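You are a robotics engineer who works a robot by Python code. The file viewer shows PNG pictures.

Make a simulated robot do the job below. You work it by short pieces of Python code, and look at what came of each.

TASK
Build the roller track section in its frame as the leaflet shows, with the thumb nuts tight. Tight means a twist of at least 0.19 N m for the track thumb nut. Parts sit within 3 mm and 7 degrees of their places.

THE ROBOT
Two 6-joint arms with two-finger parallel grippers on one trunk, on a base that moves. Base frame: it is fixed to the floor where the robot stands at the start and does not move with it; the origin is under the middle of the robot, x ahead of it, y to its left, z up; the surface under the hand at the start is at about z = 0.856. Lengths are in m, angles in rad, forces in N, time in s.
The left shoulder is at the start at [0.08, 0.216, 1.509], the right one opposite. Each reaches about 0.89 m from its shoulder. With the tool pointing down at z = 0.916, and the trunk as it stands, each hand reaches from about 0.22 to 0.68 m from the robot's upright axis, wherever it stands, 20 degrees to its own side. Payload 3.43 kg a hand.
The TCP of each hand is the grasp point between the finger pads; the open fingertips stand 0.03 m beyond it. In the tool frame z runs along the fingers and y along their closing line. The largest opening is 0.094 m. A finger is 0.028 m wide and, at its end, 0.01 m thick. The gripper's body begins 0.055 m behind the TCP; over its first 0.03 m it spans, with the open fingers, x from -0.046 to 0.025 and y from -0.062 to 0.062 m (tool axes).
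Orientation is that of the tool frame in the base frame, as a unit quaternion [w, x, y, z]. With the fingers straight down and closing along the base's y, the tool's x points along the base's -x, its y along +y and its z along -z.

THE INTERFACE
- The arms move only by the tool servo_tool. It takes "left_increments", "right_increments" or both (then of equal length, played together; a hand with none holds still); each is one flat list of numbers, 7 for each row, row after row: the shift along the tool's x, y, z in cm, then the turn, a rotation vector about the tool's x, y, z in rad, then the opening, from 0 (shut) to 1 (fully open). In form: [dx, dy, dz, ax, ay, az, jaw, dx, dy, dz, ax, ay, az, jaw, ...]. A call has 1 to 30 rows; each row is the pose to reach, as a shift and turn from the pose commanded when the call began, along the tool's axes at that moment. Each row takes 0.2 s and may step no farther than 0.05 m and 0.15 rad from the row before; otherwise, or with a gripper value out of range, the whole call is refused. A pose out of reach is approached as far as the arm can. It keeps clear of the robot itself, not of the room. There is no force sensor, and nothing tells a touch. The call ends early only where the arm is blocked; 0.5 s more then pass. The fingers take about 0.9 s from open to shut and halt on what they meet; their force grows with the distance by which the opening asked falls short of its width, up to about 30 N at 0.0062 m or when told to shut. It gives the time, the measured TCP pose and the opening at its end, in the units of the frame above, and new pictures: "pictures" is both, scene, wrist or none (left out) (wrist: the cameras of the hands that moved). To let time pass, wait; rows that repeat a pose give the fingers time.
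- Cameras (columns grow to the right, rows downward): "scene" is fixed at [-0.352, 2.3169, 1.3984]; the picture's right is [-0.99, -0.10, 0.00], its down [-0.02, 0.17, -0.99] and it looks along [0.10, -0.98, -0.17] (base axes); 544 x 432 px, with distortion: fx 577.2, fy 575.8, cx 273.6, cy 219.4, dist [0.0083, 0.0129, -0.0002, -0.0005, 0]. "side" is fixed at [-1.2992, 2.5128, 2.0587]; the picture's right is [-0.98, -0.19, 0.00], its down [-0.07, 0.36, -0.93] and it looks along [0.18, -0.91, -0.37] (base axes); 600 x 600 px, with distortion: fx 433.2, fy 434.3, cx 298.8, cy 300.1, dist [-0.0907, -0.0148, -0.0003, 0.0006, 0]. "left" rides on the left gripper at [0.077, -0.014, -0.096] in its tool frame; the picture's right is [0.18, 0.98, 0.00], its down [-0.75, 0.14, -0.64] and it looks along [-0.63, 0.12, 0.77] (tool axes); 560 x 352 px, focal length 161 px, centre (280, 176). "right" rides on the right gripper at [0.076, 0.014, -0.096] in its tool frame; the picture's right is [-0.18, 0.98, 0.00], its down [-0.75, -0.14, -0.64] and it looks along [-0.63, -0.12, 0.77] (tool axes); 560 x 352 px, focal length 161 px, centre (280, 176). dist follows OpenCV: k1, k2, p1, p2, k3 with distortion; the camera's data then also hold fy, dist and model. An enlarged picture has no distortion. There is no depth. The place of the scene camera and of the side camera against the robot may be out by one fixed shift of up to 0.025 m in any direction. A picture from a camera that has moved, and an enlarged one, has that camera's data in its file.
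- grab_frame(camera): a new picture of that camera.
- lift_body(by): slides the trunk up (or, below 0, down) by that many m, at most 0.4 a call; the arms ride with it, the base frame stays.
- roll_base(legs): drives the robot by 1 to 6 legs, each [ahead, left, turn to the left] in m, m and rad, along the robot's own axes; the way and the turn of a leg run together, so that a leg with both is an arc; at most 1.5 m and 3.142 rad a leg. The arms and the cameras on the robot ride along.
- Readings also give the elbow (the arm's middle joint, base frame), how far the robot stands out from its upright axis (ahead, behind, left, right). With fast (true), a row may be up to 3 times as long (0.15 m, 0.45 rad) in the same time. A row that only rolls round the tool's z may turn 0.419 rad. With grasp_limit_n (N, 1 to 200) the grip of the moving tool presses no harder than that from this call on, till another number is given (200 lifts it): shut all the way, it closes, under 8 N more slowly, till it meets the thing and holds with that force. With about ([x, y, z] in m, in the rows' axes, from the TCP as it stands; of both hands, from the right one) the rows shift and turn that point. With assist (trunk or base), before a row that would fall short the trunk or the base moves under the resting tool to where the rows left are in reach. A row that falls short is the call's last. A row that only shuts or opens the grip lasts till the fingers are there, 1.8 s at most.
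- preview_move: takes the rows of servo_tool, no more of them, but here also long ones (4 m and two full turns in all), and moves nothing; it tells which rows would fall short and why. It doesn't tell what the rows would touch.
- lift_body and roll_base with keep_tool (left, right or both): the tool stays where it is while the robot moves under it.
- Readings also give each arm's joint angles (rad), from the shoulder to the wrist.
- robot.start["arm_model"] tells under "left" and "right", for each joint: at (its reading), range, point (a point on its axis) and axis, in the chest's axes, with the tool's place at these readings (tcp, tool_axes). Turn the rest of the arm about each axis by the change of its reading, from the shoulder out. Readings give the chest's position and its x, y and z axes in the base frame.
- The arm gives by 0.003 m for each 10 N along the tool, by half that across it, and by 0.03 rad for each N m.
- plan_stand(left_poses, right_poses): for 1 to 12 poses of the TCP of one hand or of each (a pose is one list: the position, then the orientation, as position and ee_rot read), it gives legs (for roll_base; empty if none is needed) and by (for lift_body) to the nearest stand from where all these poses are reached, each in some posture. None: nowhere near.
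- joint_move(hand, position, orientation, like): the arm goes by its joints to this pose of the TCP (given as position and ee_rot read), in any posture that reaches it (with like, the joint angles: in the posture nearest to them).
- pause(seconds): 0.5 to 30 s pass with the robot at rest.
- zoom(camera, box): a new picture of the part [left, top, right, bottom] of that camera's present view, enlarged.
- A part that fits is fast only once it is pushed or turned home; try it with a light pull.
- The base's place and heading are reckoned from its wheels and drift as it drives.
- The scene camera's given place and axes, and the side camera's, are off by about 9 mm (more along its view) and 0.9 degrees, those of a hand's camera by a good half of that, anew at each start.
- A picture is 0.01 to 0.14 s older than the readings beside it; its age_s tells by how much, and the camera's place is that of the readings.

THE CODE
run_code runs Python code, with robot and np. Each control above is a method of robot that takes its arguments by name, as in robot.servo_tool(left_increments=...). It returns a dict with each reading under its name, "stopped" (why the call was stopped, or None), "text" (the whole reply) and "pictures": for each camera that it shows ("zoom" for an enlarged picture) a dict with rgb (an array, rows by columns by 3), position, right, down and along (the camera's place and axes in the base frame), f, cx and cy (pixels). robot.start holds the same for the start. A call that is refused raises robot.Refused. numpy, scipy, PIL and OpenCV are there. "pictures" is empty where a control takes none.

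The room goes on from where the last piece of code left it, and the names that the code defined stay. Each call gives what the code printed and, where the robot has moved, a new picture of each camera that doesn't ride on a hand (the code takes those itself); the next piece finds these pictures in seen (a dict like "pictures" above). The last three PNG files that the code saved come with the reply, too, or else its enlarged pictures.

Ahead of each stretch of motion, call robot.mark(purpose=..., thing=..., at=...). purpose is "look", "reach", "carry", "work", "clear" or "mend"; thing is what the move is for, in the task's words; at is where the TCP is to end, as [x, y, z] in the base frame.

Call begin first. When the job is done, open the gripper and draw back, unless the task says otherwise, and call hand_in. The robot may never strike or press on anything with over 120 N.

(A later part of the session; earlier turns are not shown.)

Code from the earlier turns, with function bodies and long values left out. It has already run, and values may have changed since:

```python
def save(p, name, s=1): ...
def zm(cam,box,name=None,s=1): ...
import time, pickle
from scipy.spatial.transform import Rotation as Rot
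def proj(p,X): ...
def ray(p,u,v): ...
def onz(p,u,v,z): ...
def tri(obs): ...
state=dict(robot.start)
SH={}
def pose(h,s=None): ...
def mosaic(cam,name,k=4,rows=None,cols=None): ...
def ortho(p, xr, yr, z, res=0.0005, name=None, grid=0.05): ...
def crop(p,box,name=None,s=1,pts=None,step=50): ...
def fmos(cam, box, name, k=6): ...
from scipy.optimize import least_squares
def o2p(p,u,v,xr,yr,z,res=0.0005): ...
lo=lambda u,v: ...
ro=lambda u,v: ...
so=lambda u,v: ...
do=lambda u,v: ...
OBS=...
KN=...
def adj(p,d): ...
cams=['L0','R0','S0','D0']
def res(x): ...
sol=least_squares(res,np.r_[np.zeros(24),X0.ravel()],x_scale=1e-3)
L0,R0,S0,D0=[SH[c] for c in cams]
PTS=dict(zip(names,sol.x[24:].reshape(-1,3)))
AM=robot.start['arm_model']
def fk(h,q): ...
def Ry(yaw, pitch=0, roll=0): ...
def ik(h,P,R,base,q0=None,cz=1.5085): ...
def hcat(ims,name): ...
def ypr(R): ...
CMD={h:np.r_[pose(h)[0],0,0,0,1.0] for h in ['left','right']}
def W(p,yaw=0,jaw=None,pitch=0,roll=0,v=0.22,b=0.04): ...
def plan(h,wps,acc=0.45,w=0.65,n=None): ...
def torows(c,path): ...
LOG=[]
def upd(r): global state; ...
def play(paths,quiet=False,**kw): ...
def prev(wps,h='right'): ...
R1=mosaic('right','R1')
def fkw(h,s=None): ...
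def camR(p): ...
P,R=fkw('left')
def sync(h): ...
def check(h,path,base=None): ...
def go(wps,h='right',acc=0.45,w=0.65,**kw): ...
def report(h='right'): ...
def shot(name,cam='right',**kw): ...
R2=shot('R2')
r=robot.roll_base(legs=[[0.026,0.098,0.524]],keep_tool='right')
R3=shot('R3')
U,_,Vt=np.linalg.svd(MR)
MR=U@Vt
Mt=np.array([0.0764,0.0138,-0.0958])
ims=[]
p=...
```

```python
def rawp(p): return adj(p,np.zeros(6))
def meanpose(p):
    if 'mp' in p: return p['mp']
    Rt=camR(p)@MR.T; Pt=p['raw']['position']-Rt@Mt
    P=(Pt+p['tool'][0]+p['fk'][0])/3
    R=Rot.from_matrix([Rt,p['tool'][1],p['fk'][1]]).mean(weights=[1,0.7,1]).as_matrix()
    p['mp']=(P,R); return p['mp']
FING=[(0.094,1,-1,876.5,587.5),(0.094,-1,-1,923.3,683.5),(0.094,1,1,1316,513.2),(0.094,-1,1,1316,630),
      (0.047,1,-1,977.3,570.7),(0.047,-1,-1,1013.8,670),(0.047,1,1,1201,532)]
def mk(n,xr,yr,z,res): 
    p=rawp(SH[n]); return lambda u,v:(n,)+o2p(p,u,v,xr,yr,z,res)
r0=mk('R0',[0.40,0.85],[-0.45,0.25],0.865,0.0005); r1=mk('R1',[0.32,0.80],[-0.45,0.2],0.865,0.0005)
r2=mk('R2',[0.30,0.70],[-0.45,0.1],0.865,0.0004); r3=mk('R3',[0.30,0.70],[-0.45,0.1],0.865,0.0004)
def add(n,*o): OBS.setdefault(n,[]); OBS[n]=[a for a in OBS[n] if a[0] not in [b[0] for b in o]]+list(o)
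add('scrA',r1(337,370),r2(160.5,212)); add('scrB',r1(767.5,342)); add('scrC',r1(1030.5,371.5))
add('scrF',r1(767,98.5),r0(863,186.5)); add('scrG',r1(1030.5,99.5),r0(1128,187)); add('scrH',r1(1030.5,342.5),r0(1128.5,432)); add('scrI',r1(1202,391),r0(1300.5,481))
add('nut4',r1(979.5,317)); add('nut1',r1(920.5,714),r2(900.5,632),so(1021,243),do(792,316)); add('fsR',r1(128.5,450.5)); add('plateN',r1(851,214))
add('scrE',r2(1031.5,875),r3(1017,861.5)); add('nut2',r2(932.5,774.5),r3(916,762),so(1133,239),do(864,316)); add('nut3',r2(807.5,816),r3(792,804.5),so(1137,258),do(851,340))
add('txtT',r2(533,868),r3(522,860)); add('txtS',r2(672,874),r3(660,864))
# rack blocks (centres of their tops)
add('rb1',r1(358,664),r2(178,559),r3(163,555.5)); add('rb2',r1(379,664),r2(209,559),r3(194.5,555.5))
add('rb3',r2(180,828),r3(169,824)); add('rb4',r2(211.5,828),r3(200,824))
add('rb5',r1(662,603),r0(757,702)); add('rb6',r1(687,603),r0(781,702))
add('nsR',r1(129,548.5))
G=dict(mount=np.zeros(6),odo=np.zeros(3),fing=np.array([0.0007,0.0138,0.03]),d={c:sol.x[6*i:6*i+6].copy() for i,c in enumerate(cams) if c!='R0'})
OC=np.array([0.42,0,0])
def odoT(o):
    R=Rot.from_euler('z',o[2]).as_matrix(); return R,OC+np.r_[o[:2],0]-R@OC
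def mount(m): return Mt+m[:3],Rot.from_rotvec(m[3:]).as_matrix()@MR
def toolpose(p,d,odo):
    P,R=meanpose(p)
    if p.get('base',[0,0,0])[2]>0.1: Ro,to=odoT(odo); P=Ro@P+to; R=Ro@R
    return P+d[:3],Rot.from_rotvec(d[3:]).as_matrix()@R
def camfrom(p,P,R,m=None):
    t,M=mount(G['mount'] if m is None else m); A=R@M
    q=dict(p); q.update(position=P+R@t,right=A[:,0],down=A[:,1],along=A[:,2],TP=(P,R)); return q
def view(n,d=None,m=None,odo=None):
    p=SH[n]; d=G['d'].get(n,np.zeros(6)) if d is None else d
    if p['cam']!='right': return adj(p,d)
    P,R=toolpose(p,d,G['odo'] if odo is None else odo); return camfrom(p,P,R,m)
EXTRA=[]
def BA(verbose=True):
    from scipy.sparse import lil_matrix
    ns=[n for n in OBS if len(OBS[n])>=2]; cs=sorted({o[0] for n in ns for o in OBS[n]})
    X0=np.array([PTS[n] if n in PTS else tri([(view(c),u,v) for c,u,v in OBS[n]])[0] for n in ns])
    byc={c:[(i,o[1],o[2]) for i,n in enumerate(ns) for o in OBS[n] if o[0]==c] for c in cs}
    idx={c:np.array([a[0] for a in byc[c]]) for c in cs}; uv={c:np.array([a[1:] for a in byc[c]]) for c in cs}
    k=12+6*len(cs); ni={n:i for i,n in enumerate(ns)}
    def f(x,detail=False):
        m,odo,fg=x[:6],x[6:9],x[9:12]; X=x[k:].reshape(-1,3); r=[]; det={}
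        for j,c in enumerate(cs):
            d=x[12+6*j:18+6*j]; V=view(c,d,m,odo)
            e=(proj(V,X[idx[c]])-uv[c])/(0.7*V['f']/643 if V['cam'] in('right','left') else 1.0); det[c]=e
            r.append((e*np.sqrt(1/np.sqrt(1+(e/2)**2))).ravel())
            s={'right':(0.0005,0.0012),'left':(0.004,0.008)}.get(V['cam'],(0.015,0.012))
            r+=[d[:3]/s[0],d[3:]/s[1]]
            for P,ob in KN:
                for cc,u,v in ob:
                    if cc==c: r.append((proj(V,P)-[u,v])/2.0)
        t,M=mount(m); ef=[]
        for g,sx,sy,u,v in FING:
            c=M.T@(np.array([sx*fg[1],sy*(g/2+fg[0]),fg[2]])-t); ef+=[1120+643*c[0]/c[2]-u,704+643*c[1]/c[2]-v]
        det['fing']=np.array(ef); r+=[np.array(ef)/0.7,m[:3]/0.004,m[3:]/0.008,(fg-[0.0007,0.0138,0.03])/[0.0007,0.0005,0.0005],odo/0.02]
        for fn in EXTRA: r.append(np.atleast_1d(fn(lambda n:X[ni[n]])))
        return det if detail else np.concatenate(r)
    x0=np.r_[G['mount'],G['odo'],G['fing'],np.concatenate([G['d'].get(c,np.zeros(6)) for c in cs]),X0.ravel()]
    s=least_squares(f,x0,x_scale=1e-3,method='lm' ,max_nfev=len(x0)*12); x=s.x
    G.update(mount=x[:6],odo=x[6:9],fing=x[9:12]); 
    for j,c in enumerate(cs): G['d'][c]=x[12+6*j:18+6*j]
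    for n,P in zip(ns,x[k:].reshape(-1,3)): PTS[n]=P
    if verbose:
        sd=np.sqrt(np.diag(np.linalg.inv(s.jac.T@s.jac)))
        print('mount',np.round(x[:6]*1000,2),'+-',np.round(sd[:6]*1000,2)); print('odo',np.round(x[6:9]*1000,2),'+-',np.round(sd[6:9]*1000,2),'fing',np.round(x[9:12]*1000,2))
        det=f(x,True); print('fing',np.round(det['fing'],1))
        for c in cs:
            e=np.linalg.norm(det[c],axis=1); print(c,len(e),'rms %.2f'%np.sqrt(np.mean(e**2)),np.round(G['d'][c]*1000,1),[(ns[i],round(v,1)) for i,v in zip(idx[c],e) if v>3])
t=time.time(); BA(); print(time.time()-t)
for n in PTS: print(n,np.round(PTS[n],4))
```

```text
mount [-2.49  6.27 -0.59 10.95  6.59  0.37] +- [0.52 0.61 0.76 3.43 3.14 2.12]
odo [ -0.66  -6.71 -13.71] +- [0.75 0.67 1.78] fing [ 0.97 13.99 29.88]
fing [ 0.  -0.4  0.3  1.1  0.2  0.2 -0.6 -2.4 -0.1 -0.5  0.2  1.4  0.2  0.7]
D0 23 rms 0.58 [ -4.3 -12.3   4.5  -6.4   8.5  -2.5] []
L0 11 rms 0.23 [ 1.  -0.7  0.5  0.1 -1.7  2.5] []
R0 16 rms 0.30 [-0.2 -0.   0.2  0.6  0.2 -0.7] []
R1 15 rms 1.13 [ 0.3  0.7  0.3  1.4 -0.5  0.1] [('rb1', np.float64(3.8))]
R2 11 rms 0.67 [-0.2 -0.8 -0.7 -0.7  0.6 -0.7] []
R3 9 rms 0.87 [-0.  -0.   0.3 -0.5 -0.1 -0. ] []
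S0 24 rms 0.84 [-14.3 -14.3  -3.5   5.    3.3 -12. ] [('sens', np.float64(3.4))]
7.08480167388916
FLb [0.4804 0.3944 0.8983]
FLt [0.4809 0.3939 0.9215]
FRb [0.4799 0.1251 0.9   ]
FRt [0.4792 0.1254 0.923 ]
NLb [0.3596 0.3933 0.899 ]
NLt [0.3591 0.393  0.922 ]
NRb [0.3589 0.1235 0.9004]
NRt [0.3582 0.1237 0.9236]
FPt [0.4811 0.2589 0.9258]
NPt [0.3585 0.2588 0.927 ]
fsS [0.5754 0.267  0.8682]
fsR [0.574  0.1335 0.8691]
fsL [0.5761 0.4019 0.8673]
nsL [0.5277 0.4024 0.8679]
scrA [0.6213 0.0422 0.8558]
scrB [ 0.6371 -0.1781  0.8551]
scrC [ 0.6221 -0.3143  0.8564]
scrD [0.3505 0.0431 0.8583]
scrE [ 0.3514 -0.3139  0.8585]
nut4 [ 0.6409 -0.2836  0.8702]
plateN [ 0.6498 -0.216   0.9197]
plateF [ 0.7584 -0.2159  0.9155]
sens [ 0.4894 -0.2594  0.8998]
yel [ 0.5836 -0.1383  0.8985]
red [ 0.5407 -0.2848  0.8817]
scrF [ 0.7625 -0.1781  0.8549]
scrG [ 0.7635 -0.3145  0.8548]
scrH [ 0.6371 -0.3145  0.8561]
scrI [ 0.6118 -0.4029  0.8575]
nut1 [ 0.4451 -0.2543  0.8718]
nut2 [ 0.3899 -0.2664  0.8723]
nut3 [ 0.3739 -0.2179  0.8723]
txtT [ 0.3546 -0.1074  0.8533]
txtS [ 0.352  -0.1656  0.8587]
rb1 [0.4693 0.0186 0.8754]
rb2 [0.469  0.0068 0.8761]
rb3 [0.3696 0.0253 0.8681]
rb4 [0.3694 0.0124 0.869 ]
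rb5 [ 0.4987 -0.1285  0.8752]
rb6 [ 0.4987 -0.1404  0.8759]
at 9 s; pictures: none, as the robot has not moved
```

```python
def samez(ns,s=0.0002): return lambda X:(np.array([X(n)[2] for n in ns])-np.mean([X(n)[2] for n in ns]))/s
EXTRA[:]=[samez(['scrA','scrB','scrC','scrD','scrE','scrF','scrG','scrH']),samez(['FLb','FRb','NLb','NRb'],0.0004),samez(['FLt','FRt','NLt','NRt'],0.0004),
 samez(['rb1','rb2','rb3','rb4','rb5','rb6']),samez(['fsS','fsR','fsL','nsL']),samez(['nut1','nut2','nut3','nut4']),samez(['txtT','txtS','scrE'],0.001),samez(['plateN','plateF'],0.0005)]
for a in ['FL','FR','NL','NR']: EXTRA.append(lambda X,a=a:(X(a+'b')[:2]-X(a+'t')[:2])/0.0004)
OBS['rb1']=[o for o in OBS['rb1'] if o[0]!='R1']
BA()
for n in PTS: print(n,np.round(PTS[n],4))
V=view('R3'); print(V['TP'][0],ypr(V['TP'][1]))
ortho(V,[0.345,0.485],[-0.24,-0.08],0.8655,name='a.png',res=0.000125,grid=0.01)
ortho(view('R2'),[0.345,0.485],[-0.24,-0.08],0.8655,name='b.png',res=0.000125,grid=0.01)
```

```text
mount [-2.16  5.98 -0.11  9.39  3.29 -0.28] +- [0.47 0.47 0.71 2.59 2.79 1.83]
odo [ -0.55  -6.59 -14.09] +- [0.72 0.65 1.71] fing [ 0.91 13.99 29.97]
fing [-0.2 -0.3  0.2  1.2  0.3  0.2 -0.7 -2.5 -0.  -0.5  0.3  1.4  0.1  0.7]
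D0 23 rms 0.69 [-10.5 -12.    3.7  -4.1   4.4  -2.5] []
L0 11 rms 0.45 [ 0.6  0.7  2.  -0.5 -1.8  2.4] []
R0 16 rms 0.41 [-0.2 -0.1  0.3  0.5  0.3 -0.7] []
R1 14 rms 0.47 [ 0.4  0.7  0.2  1.3 -0.8  0.2] []
R2 11 rms 0.77 [-0.1 -0.7 -0.8 -0.6  0.6 -0.8] []
R3 9 rms 0.72 [-0.  -0.   0.3 -0.3 -0.  -0.1] []
S0 24 rms 0.96 [-16.7 -16.3  -4.2   7.5  -3.4 -12.1] [('sens', np.float64(3.6))]
FLb [0.4802 0.3958 0.8995]
FLt [0.4806 0.3956 0.9225]
FRb [0.4801 0.1254 0.8998]
FRt [0.4797 0.1254 0.9225]
NLb [0.359  0.3953 0.8995]
NLt [0.3585 0.3951 0.9225]
NRb [0.359  0.1236 0.8996]
NRt [0.3589 0.1235 0.9226]
FPt [0.4811 0.2603 0.9264]
NPt [0.3586 0.2594 0.9267]
fsS [0.5753 0.2683 0.8693]
fsR [0.5745 0.1337 0.8694]
fsL [0.5753 0.4046 0.8693]
nsL [0.5275 0.4037 0.8693]
scrA [0.6219 0.0425 0.8563]
scrB [ 0.6373 -0.178   0.8563]
scrC [ 0.6229 -0.314   0.8563]
scrD [0.3521 0.0409 0.8563]
scrE [ 0.3519 -0.3146  0.8563]
nut4 [ 0.6414 -0.2833  0.8705]
plateN [ 0.6516 -0.2159  0.9177]
plateF [ 0.758  -0.2156  0.9171]
sens [ 0.49   -0.2594  0.8988]
yel [ 0.5842 -0.1381  0.8984]
red [ 0.5414 -0.2847  0.8809]
scrF [ 0.7625 -0.1778  0.8563]
scrG [ 0.7633 -0.3138  0.8563]
scrH [ 0.6378 -0.3141  0.8563]
scrI [ 0.6126 -0.4024  0.8575]
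nut1 [ 0.4459 -0.2543  0.8706]
nut2 [ 0.3906 -0.2667  0.8706]
nut3 [ 0.3745 -0.218   0.8706]
txtT [ 0.3549 -0.1081  0.8563]
txtS [ 0.3525 -0.1653  0.8564]
rb1 [0.4697 0.0191 0.8756]
rb2 [0.4697 0.0075 0.8756]
rb3 [0.369  0.0186 0.8756]
rb4 [0.3689 0.007  0.8756]
rb5 [ 0.4993 -0.1285  0.8756]
rb6 [ 0.4993 -0.1403  0.8756]
[ 0.41524389 -0.19727952  0.98993228] [-0.72923583  0.0615453  -0.03444564]
at 9 s; pictures: a.png, b.png
```

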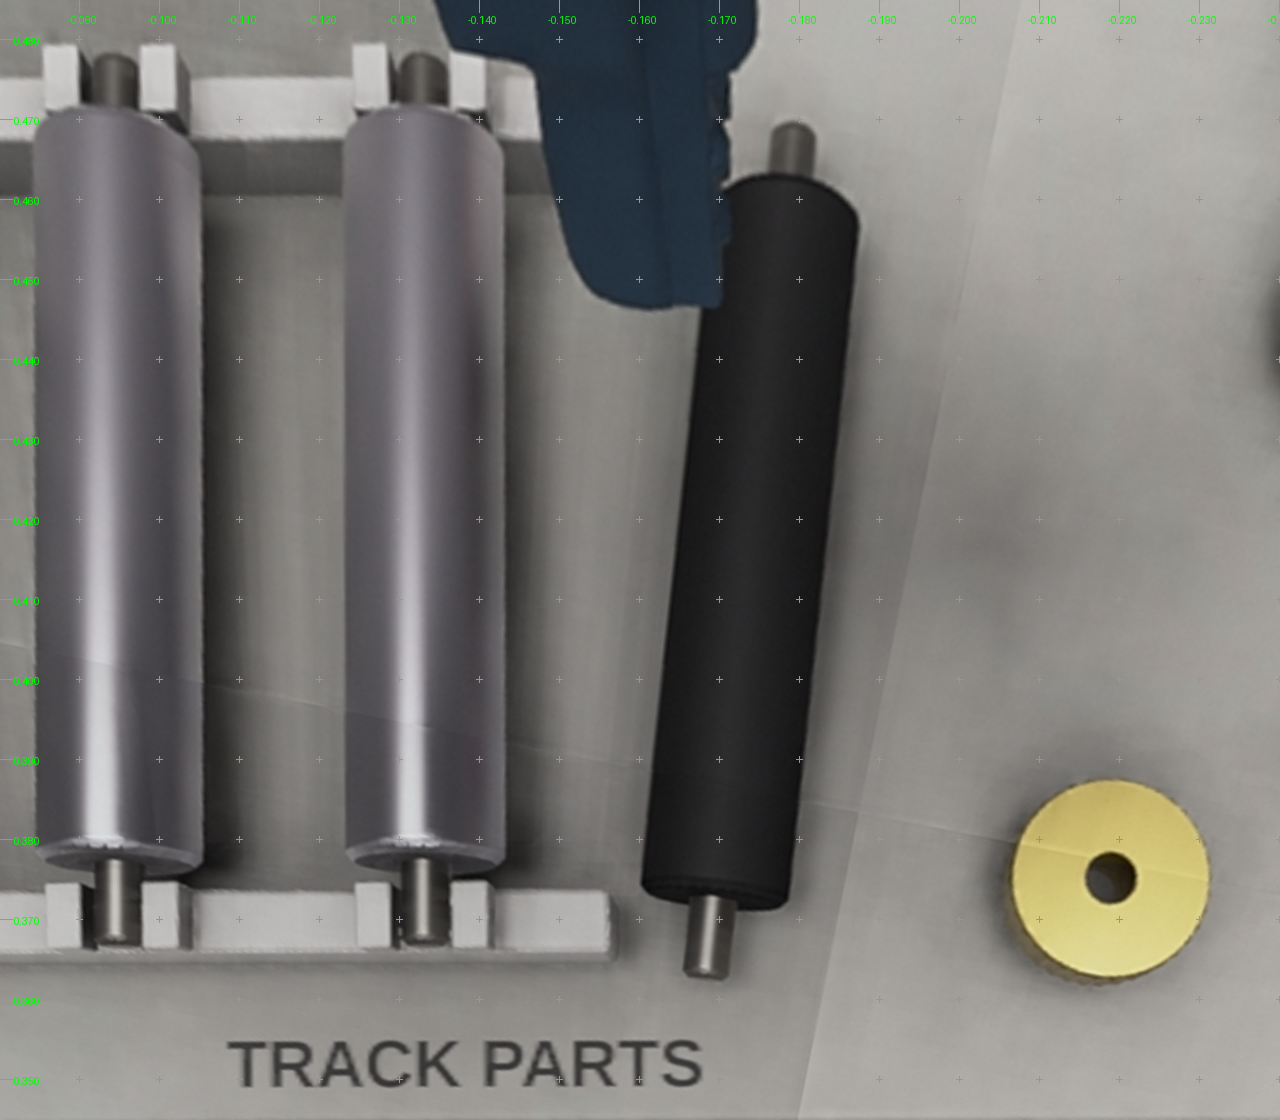

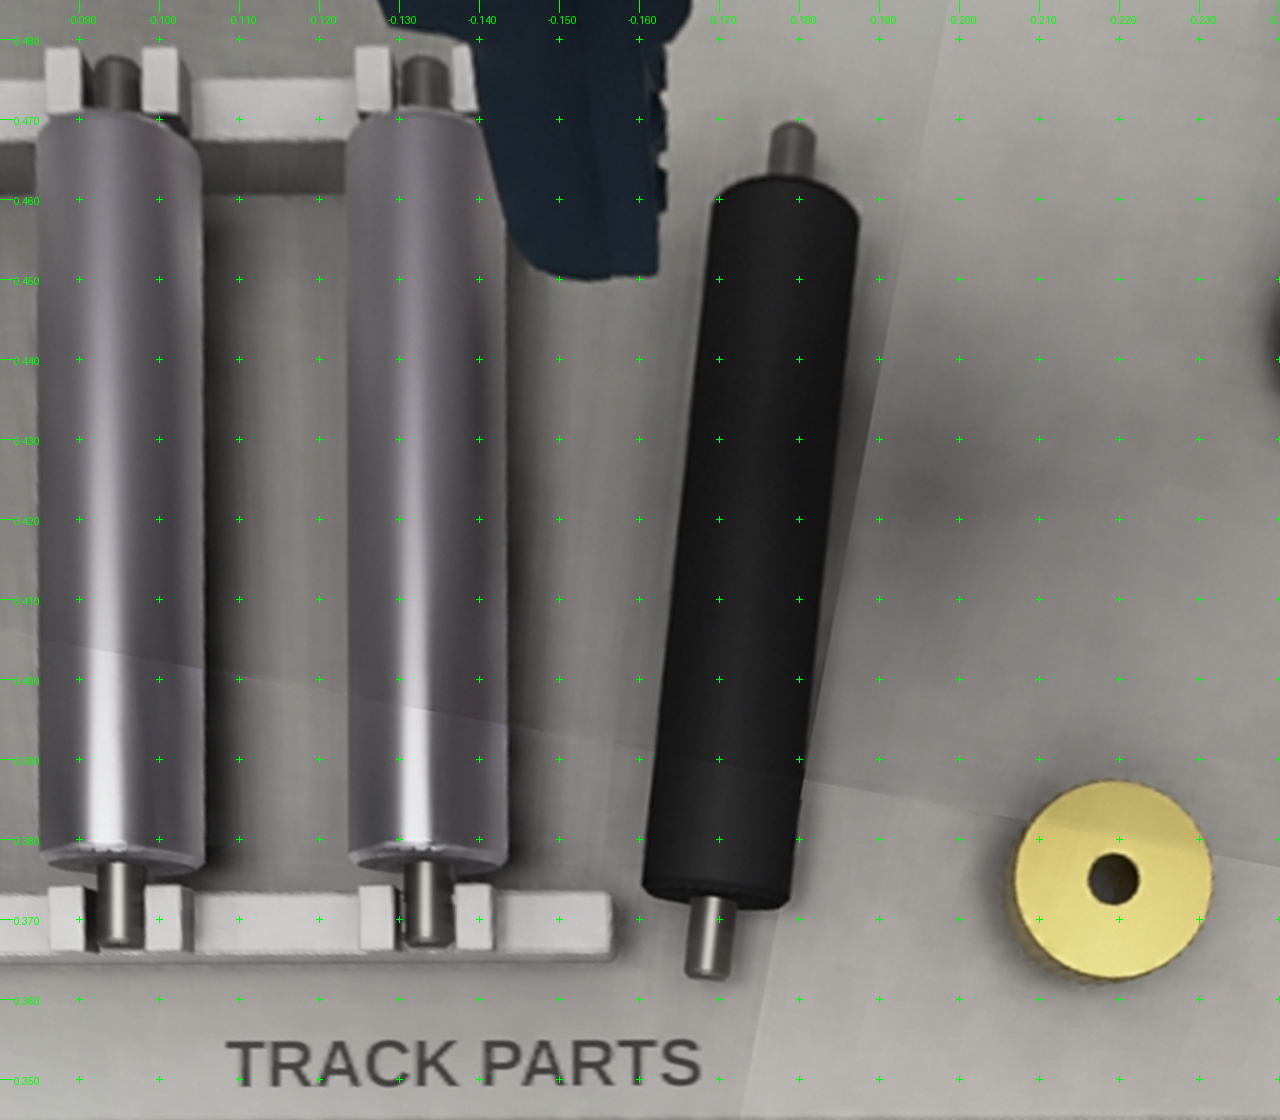

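```python
P,R=view('R3')['TP']; CMD['right']=np.r_[P,ypr(R),0.5]
def est(h='right'):
    Ro,to=odoT(G['odo']); P,R=pose(h); Pf,Rf=fkw(h)
    return Ro@(P+Pf)/2+to, Ro@Rot.from_matrix([R,Rf]).mean().as_matrix()
def report(h='right'):
    P,R=est(h); d=(ypr(R)-CMD[h][3:6]+180)%360-180
    print('t',state['time_s'],'cmd',np.round(CMD[h],4).tolist(),'| err mm',np.round((P-CMD[h][:3])*1000,1),'deg',np.round(d,2),'gap',state[h+'_finger_gap'],'q7',state[h+'_joint angles'][6])
def sync(h='right'):
    P,R=est(h); e=ypr(R); e[0]=CMD[h][3]+(e[0]-CMD[h][3]+180)%360-180
    CMD[h]=np.r_[P,e,CMD[h][6]]
def wbase():
    Ro,to=odoT(G['odo']); b=state['robot x, y, heading']; p=Ro@np.array([b[0],b[1],0])+to; return [p[0],p[1],b[2]+G['odo'][2]]
_check=check
def check(h,path): return _check(h,path,wbase())
def jaw(j,h='right',**kw):
    x=CMD[h].copy(); x[6]=j; return play({h:np.array([x])},**kw)
robot.mark(purpose='reach',thing='black roller',at=[0.4155,-0.1738,0.8895])
go([W([0.4155,-0.1738,0.93],-5.85,0.30),W([0.4155,-0.1738,0.8895],-5.85,0.30,v=0.08)])
R4=shot('R4'); V=view('R4')
ortho(V,[0.345,0.485],[-0.24,-0.08],0.8655,name='a.png',res=0.000125,grid=0.01)
p=zm('scene',[90,205,150,250],'b.png',2)
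```

```text
t 10.7 cmd [0.4155, -0.1738, 0.8895, -5.85, 0.0, 0.0, 0.3] | err mm [ 2.2 -6.4 59. ] deg [ 1.96 -0.14  0.  ] gap 0.032 q7 -0.428
time_s: 10.7
left_position: [0.2437, 0.6081, 1.0425]
left_ee_rot: [0.001, -0.361, 0.933, -0.002]
left_finger_gap: 0.094
left_joint angles: [0.265, 0.147, 0.0, 1.834, 0.003, -1.981, -0.045]
left_elbow: [0.0259, 0.3923, 1.1564]
right_position: [0.4216, -0.1747, 0.9488]
right_ee_rot: [-0.002, 0.027, 1.0, 0.0]
right_finger_gap: 0.032
right_joint angles: [1.0, -0.223, 0.0, 1.932, 0.0, -1.71, -0.428]
right_elbow: [0.1379, -0.0282, 1.145]
right hand out of reach, approached as far as the arm can: row 3 (row 3: the arm would meet the robot's body; short by 0.011 m and 0.017 rad)
right joints allow a turn about the tool's z of: [3.316, -2.443]
trunk travel left (down, up): [-0.84, 0.0]
robot x, y, heading: [0.0019, 0.1048, 0.515]
stands out: [0.511, 0.391, 0.383, 0.501]
chest position: [-0.0004, 0.1028, 1.5075]
chest axes: [[0.8685, 0.4957, -0.0002], [-0.4957, 0.8685, -0.0001], [0.0001, 0.0002, 1.0]]
Traceback (most recent call last):
  File "code18", line 19, in <module>
    go([W([0.4155,-0.1738,0.93],-5.85,0.30),W([0.4155,-0.1738,0.8895],-5.85,0.30,v=0.08)])
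    ~~^^^^^^^^^^^^^^^^^^^^^^^^^^^^^^^^^^^^^^^^^^^^^^^^^^^^^^^^^^^^^^^^^^^^^^^^^^^^^^^^^^^^
  File "code14", line 15, in go
    if 'out of reach' in r['text'] or 'short' in r['text']: print(r['text']); sync(h); raise RuntimeError('short')
                                                                                       ^^^^^^^^^^^^^^^^^^^^^^^^^^^
RuntimeError: short
at 11 s; pictures: scene, side
```

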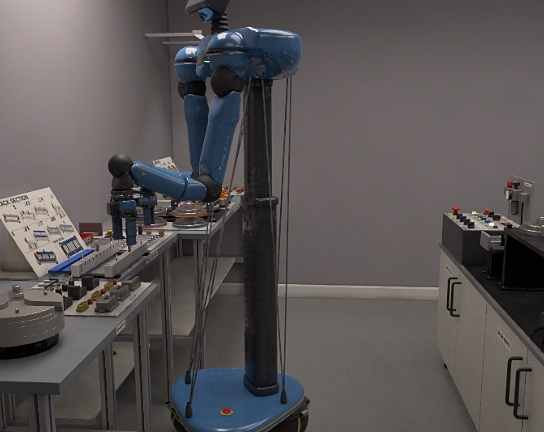

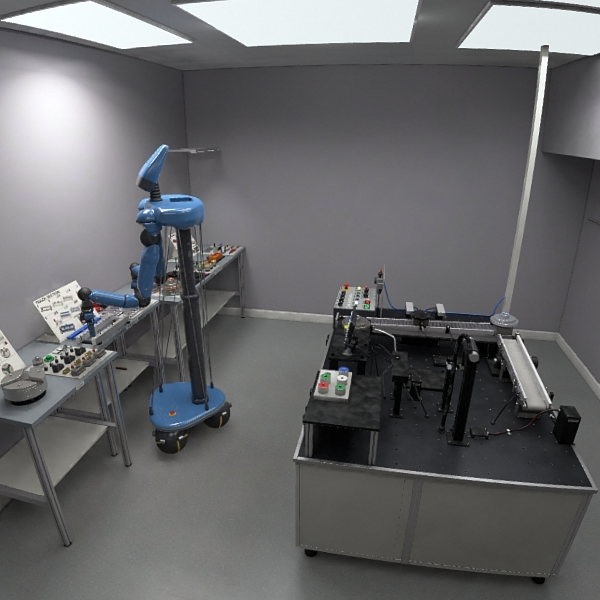

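```python
def pv(*poses):
    path=[np.r_[p[:3],(p[3] if len(p)>3 else 0),(p[4] if len(p)>4 else 0),(p[5] if len(p)>5 else 0),0.3] for p in poses]
    return robot.preview_move(right_increments=torows(CMD['right'],path))['text']
print(CMD['right'])
T={'blackloose':(0.4155,-0.1738,0.8895,-6),'n1':(0.419,-0.134,0.897),'n2':(0.419,-0.097,0.897),'n3':(0.419,-0.059,0.897),'n4':(0.419,-0.022,0.897),
'nut1':(0.446,-0.254,0.889),'nut2':(0.391,-0.267,0.889),'nut3':(0.3745,-0.218,0.889),'sens':(0.49,-0.26,0.905),'s10':(0.42,0.107,0.914),'NR':(0.359,0.124,0.935),'NP':(0.359,0.26,0.95),
'plate':(0.705,-0.216,0.925),'nut4':(0.641,-0.283,0.889),'end':(0.42,0.447,0.93)}
for n,p in T.items():
    q,e=ik('right',p[:3],Ry(0),wbase()); el=fk('right',q)[2][3]
    print(n,np.round(el,3),pv((0.52,-0.15,0.97),(max(p[0],0.52),p[1],0.97),(max(p[0],0.52),p[1],p[2]),p)[:260])
```

```text
[ 0.41766308 -0.1801928   0.94849127 -3.88534103 -0.13576373  0.00499333
  0.3       ]
blackloose [ 0.055 -0.178 -0.361] every row is in reach
n1 [ 0.041 -0.172 -0.359] right hand would fall short: row 4 (row 4: the arm would meet the robot's body; short by 0.013 m and 0.0 rad; no clear posture reaches the last pose from here; it does with the base 0.071 m ahead and 0.071 to the left; it does with the tool turned by [-0.192, 
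n2 [ 0.028 -0.171 -0.358] right hand would fall short: row 4 (row 4: the arm would meet the robot's body; short by 0.014 m and 0.0 rad; no clear posture reaches the last pose from here; it does with the base 0.0 m ahead and 0.1 to the left; it does with the tool turned by [-0.262, 0.0,
n3 [ 0.018 -0.177 -0.357] every row is in reach
n4 [ 0.014 -0.188 -0.357] every row is in reach
nut1 [ 0.09  -0.238 -0.363] every row is in reach
nut2 [ 0.078 -0.208 -0.364] every row is in reach
nut3 [ 0.061 -0.166 -0.36 ] right hand would fall short: row 4 (row 4: the arm would meet the robot's body; short by 0.015 m and 0.0 rad; no clear posture reaches the last pose from here; it does with the base 0.071 m ahead and 0.071 to the left; it does with the tool turned by [0.0, 0.2
sens [ 0.108 -0.271 -0.359] every row is in reach
s10 [ 0.049 -0.217 -0.363] every row is in reach
NR [ 0.012 -0.233 -0.358] every row is in reach
NP [ 0.112 -0.197 -0.362] every row is in reach
plate [ 0.259 -0.404 -0.254] every row is in reach
nut4 [ 0.21  -0.406 -0.282] every row is in reach
end [ 0.284 -0.072 -0.265] right hand would fall short: row 2, 3 (row 2: the arm is stretched; short by 0.007 m and 0.0 rad; another posture of the arm reaches the last pose; with assist the robot looks for a place from which the rows are in reach)
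at 11 s; pictures: scene, side
```

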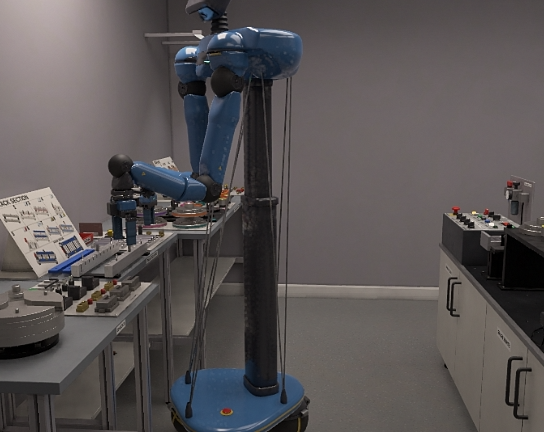

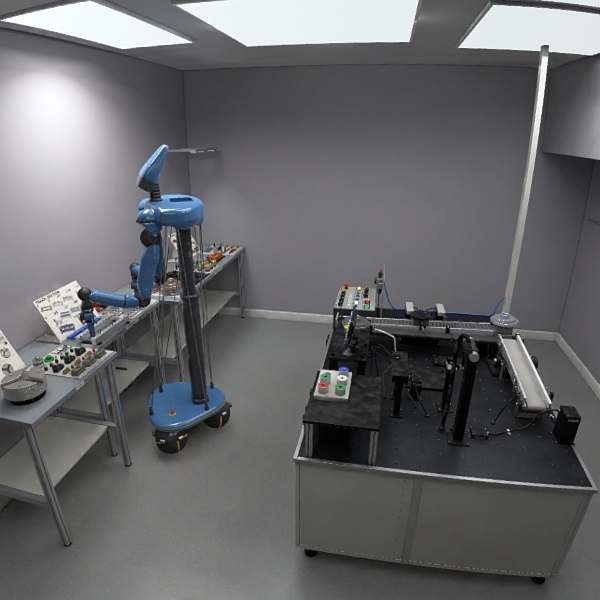

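```python
def geo(P,b):
    c,s=np.cos(b[2]),np.sin(b[2]); d=np.array(P[:2])-b[:2]; x=c*d[0]+s*d[1]-0.0796; y=-s*d[0]+c*d[1]+0.2156
    r=np.hypot(x,y); a=np.arctan2(y,x); dz=1.5075-(P[2]+0.205); D=np.hypot(r,dz); l1,l2=0.3644,0.3196
    if D>l1+l2: return None
    ang=np.arctan2(r,dz)-np.arccos((l1*l1+D*D-l2*l2)/(2*l1*D)); e=l1*np.sin(ang)
    return np.array([0.0796+e*np.cos(a),-0.2156+e*np.sin(a)]),D
near=[(x,y,z) for x,y in [(0.4155,-0.174),(0.419,-0.134),(0.419,-0.097),(0.419,-0.059),(0.419,-0.022),(0.3745,-0.218),(0.39,-0.267)] for z in (0.889,0.93,0.97)]
far=[(0.705,-0.216,0.925),(0.641,-0.283,0.889),(0.42,0.447,0.93),(0.48,0.395,0.93),(0.576,0.268,0.889)]
b0=np.array(wbase()); print(b0,geo(near[3],b0))
out=[]
for dx in np.arange(-0.06,0.011,0.01):
  for dy in np.arange(-0.06,0.061,0.01):
    for dh in np.arange(-0.2,0.21,0.04):
        b=b0+[dx,dy,dh]; f=[geo(p,b) for p in far]
        if any(a is None for a in f): continue
        Dm=max(a[1] for a in f); ey=max(geo(p,b)[0][1] for p in near)
        if Dm<0.674: out.append((round(ey,4),round(Dm,4),round(dx,2),round(dy,2),round(dh,2)))
out.sort(); print(*out[:14],sep='\n')
print([ (round(geo(p,b0)[1],3)) for p in far])
```

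```text
[0.00286817 0.10409257 0.50091277] (array([ 0.0417264 , -0.17285361]), np.float64(0.4873669491707054))
(np.float64(-0.1675), np.float64(0.674), np.float64(0.0), np.float64(0.01), np.float64(0.0))
(np.float64(-0.1673), np.float64(0.6718), np.float64(0.01), np.float64(0.02), np.float64(-0.04))
(np.float64(-0.1639), np.float64(0.6726), np.float64(0.01), np.float64(0.01), np.float64(-0.08))
(np.float64(-0.1637), np.float64(0.6739), np.float64(-0.01), np.float64(0.0), np.float64(0.08))
(np.float64(-0.1626), np.float64(0.6739), np.float64(-0.01), np.float64(-0.01), np.float64(0.04))
(np.float64(-0.1624), np.float64(0.6713), np.float64(0.0), np.float64(0.01), np.float64(0.04))
(np.float64(-0.1618), np.float64(0.6713), np.float64(-0.01), np.float64(-0.01), np.float64(0.08))
(np.float64(-0.1618), np.float64(0.6714), np.float64(0.0), np.float64(0.0), np.float64(0.0))
(np.float64(-0.1616), np.float64(0.6692), np.float64(0.01), np.float64(0.01), np.float64(-0.04))
(np.float64(-0.1616), np.float64(0.6718), np.float64(0.01), np.float64(0.03), np.float64(0.0))
(np.float64(-0.1614), np.float64(0.6689), np.float64(0.01), np.float64(0.02), np.float64(0.0))
(np.float64(-0.1608), np.float64(0.6686), np.float64(0.0), np.float64(0.0), np.float64(0.04))
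(np.float64(-0.1602), np.float64(0.6661), np.float64(0.01), np.float64(0.01), np.float64(0.0))
(np.float64(-0.1601), np.float64(0.6735), np.float64(-0.03), np.float64(-0.04), np.float64(0.2))
[np.float64(0.671), np.float64(0.665), np.float64(0.665), np.float64(0.653), np.float64(0.656)]
at 11 s; pictures: none, as the robot has not moved
```

```python
def go(wps,h='right',acc=0.45,w=0.65,dry=False,**kw):
    p=plan(h,wps,acc=acc,w=w); check(h,p)
    sub=p if len(p)<=30 else p[np.unique(np.linspace(0,len(p)-1,30).round().astype(int))]
    t=robot.preview_move(**{h+'_increments':torows(CMD[h],sub)})['text']
    if 'every row is in reach' not in t: print(np.round(sub,3)); raise RuntimeError(t)
    if dry: print('ok',len(p)); return p
    r=play({h:p},**kw)
    if 'out of reach' in r['text'] or 'short' in r['text']: print(r['text']); sync(h); raise RuntimeError('short')
    return r
def tcp(c,yaw,pitch,off): return np.array(c,float)-Ry(yaw,pitch)@np.array(off,float)
PT=-7
g=tcp([0.4155,-0.1738,0.8652],-5.85,PT,[0,0,0.025]); print(g)
robot.mark(purpose='reach',thing='black roller',at=g.tolist())
go([W(g+[0,0,0.025],-5.85,0.30,PT),W(g,-5.85,0.30,PT,v=0.08)])
R4=shot('R4'); V=view('R4')
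ortho(V,[0.345,0.485],[-0.24,-0.08],0.8655,name='a.png',res=0.000125,grid=0.01)
p=zm('scene',[100,205,160,250],'b.png',2)
```

```text
[ 0.41853087 -0.17411054  0.89001365]
t 12.1 cmd [0.4185, -0.1741, 0.89, -5.85, -7.0, 0.0, 0.3] | err mm [-1.   0.5 -0.6] deg [-0.09  0.23  0.07] gap 0.0282 q7 -0.342
at 12 s; pictures: scene, side, a.png, b.png
```

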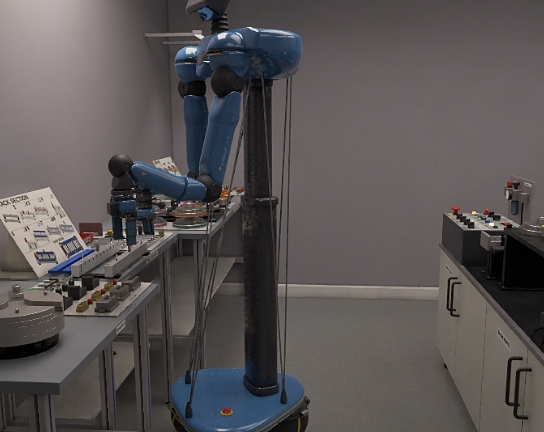

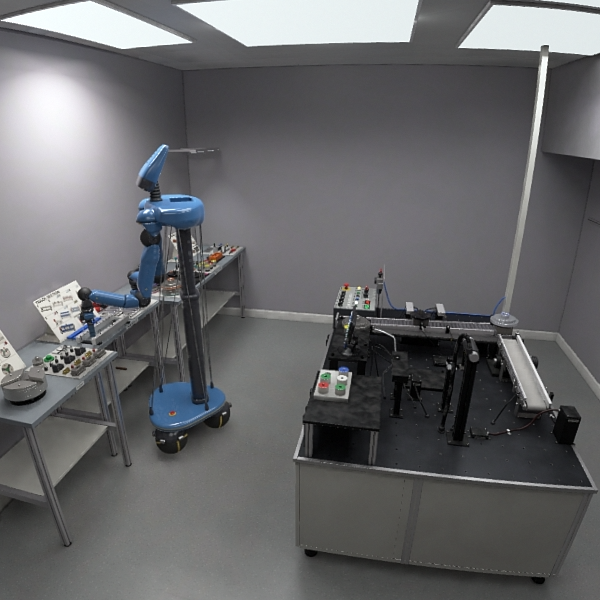

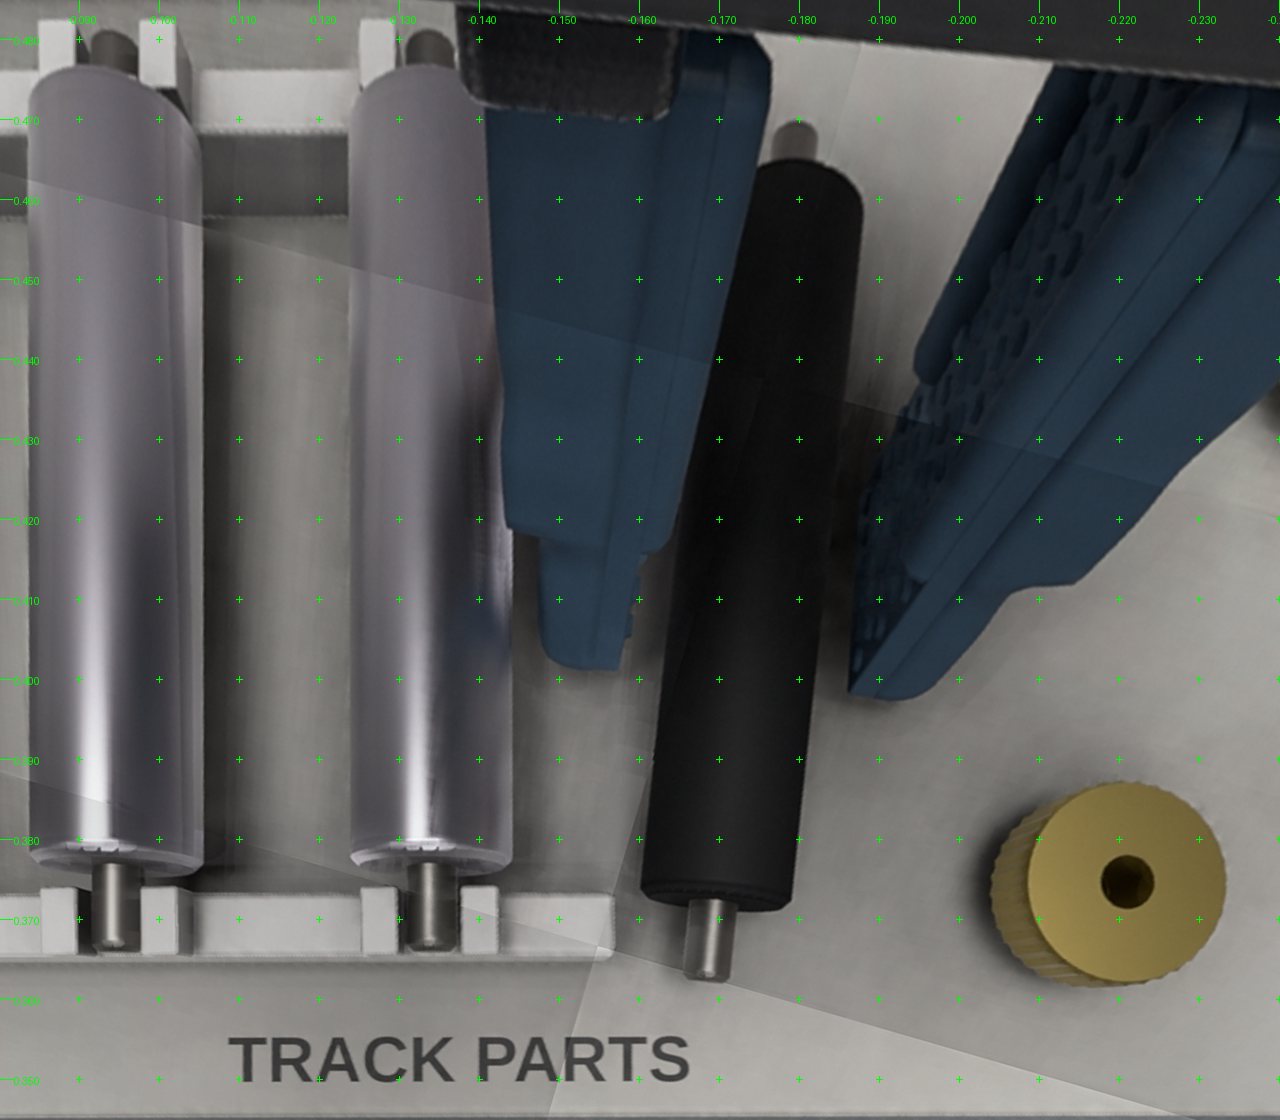

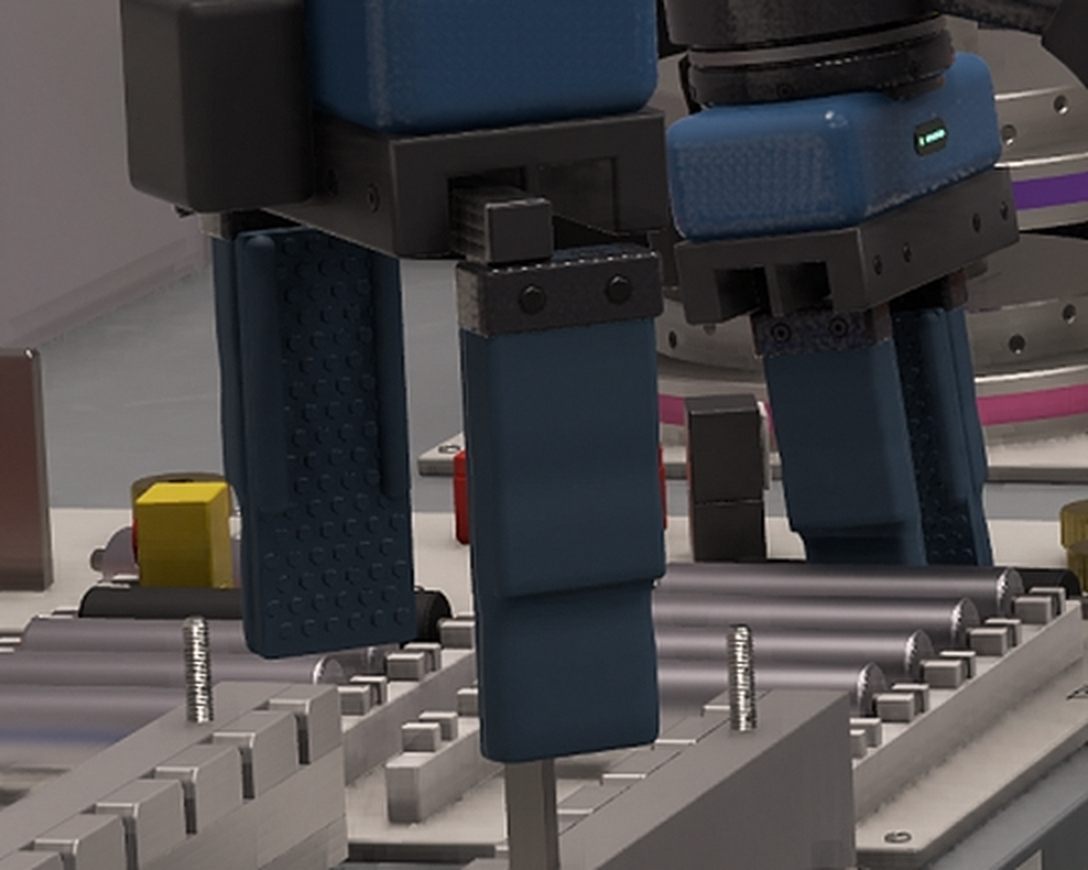

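```python
r4=lambda u,v:('R4',)+o2p(V,u,v,[0.345,0.485],[-0.24,-0.08],0.8655,0.000125)
add('nut3',r4(1127.5,882))
robot.mark(purpose='reach',thing='black roller',at=g.tolist())
jaw(0)
OFF=[0,0,0.025]
def SL(k): return 0.4125-0.034*(k-1)
h=tcp([0.4198,SL(7),0.9075],0,PT,OFF)
wps=[W(g+[0.004,0,0.06],-5.85,0,PT,v=0.15,b=0.025),W([0.44,-0.02,0.967],0,0,PT),W(h+[0,0,0.035],0,0,PT,b=0.025),W(h,0,0,PT,v=0.08)]
go(wps,dry=True)
robot.mark(purpose='carry',thing='black roller',at=h.tolist())
go(wps)
R5=shot('R5'); V=view('R5')
ortho(V,[0.34,0.50],[0.09,0.33],0.8995,name='a.png',res=0.00016,grid=0.01)
save(R5,'b.png',0.7)
```

```text
t 12.9 cmd [0.4185, -0.1741, 0.89, -5.85, -7.0, 0.0, 0.0] | err mm [-0.2 -0.3  0.7] deg [-0.03  0.32 -0.07] gap 0.0178 q7 -0.344
ok 16
t 16.5 cmd [0.4228, 0.2085, 0.9323, 0.0, -7.0, 0.0, 0.0] | err mm [-0.8 -0.3 -1.9] deg [-0.19 -0.06  0.14] gap 0.0178 q7 0.77
at 17 s; pictures: scene, side, a.png, b.png
```

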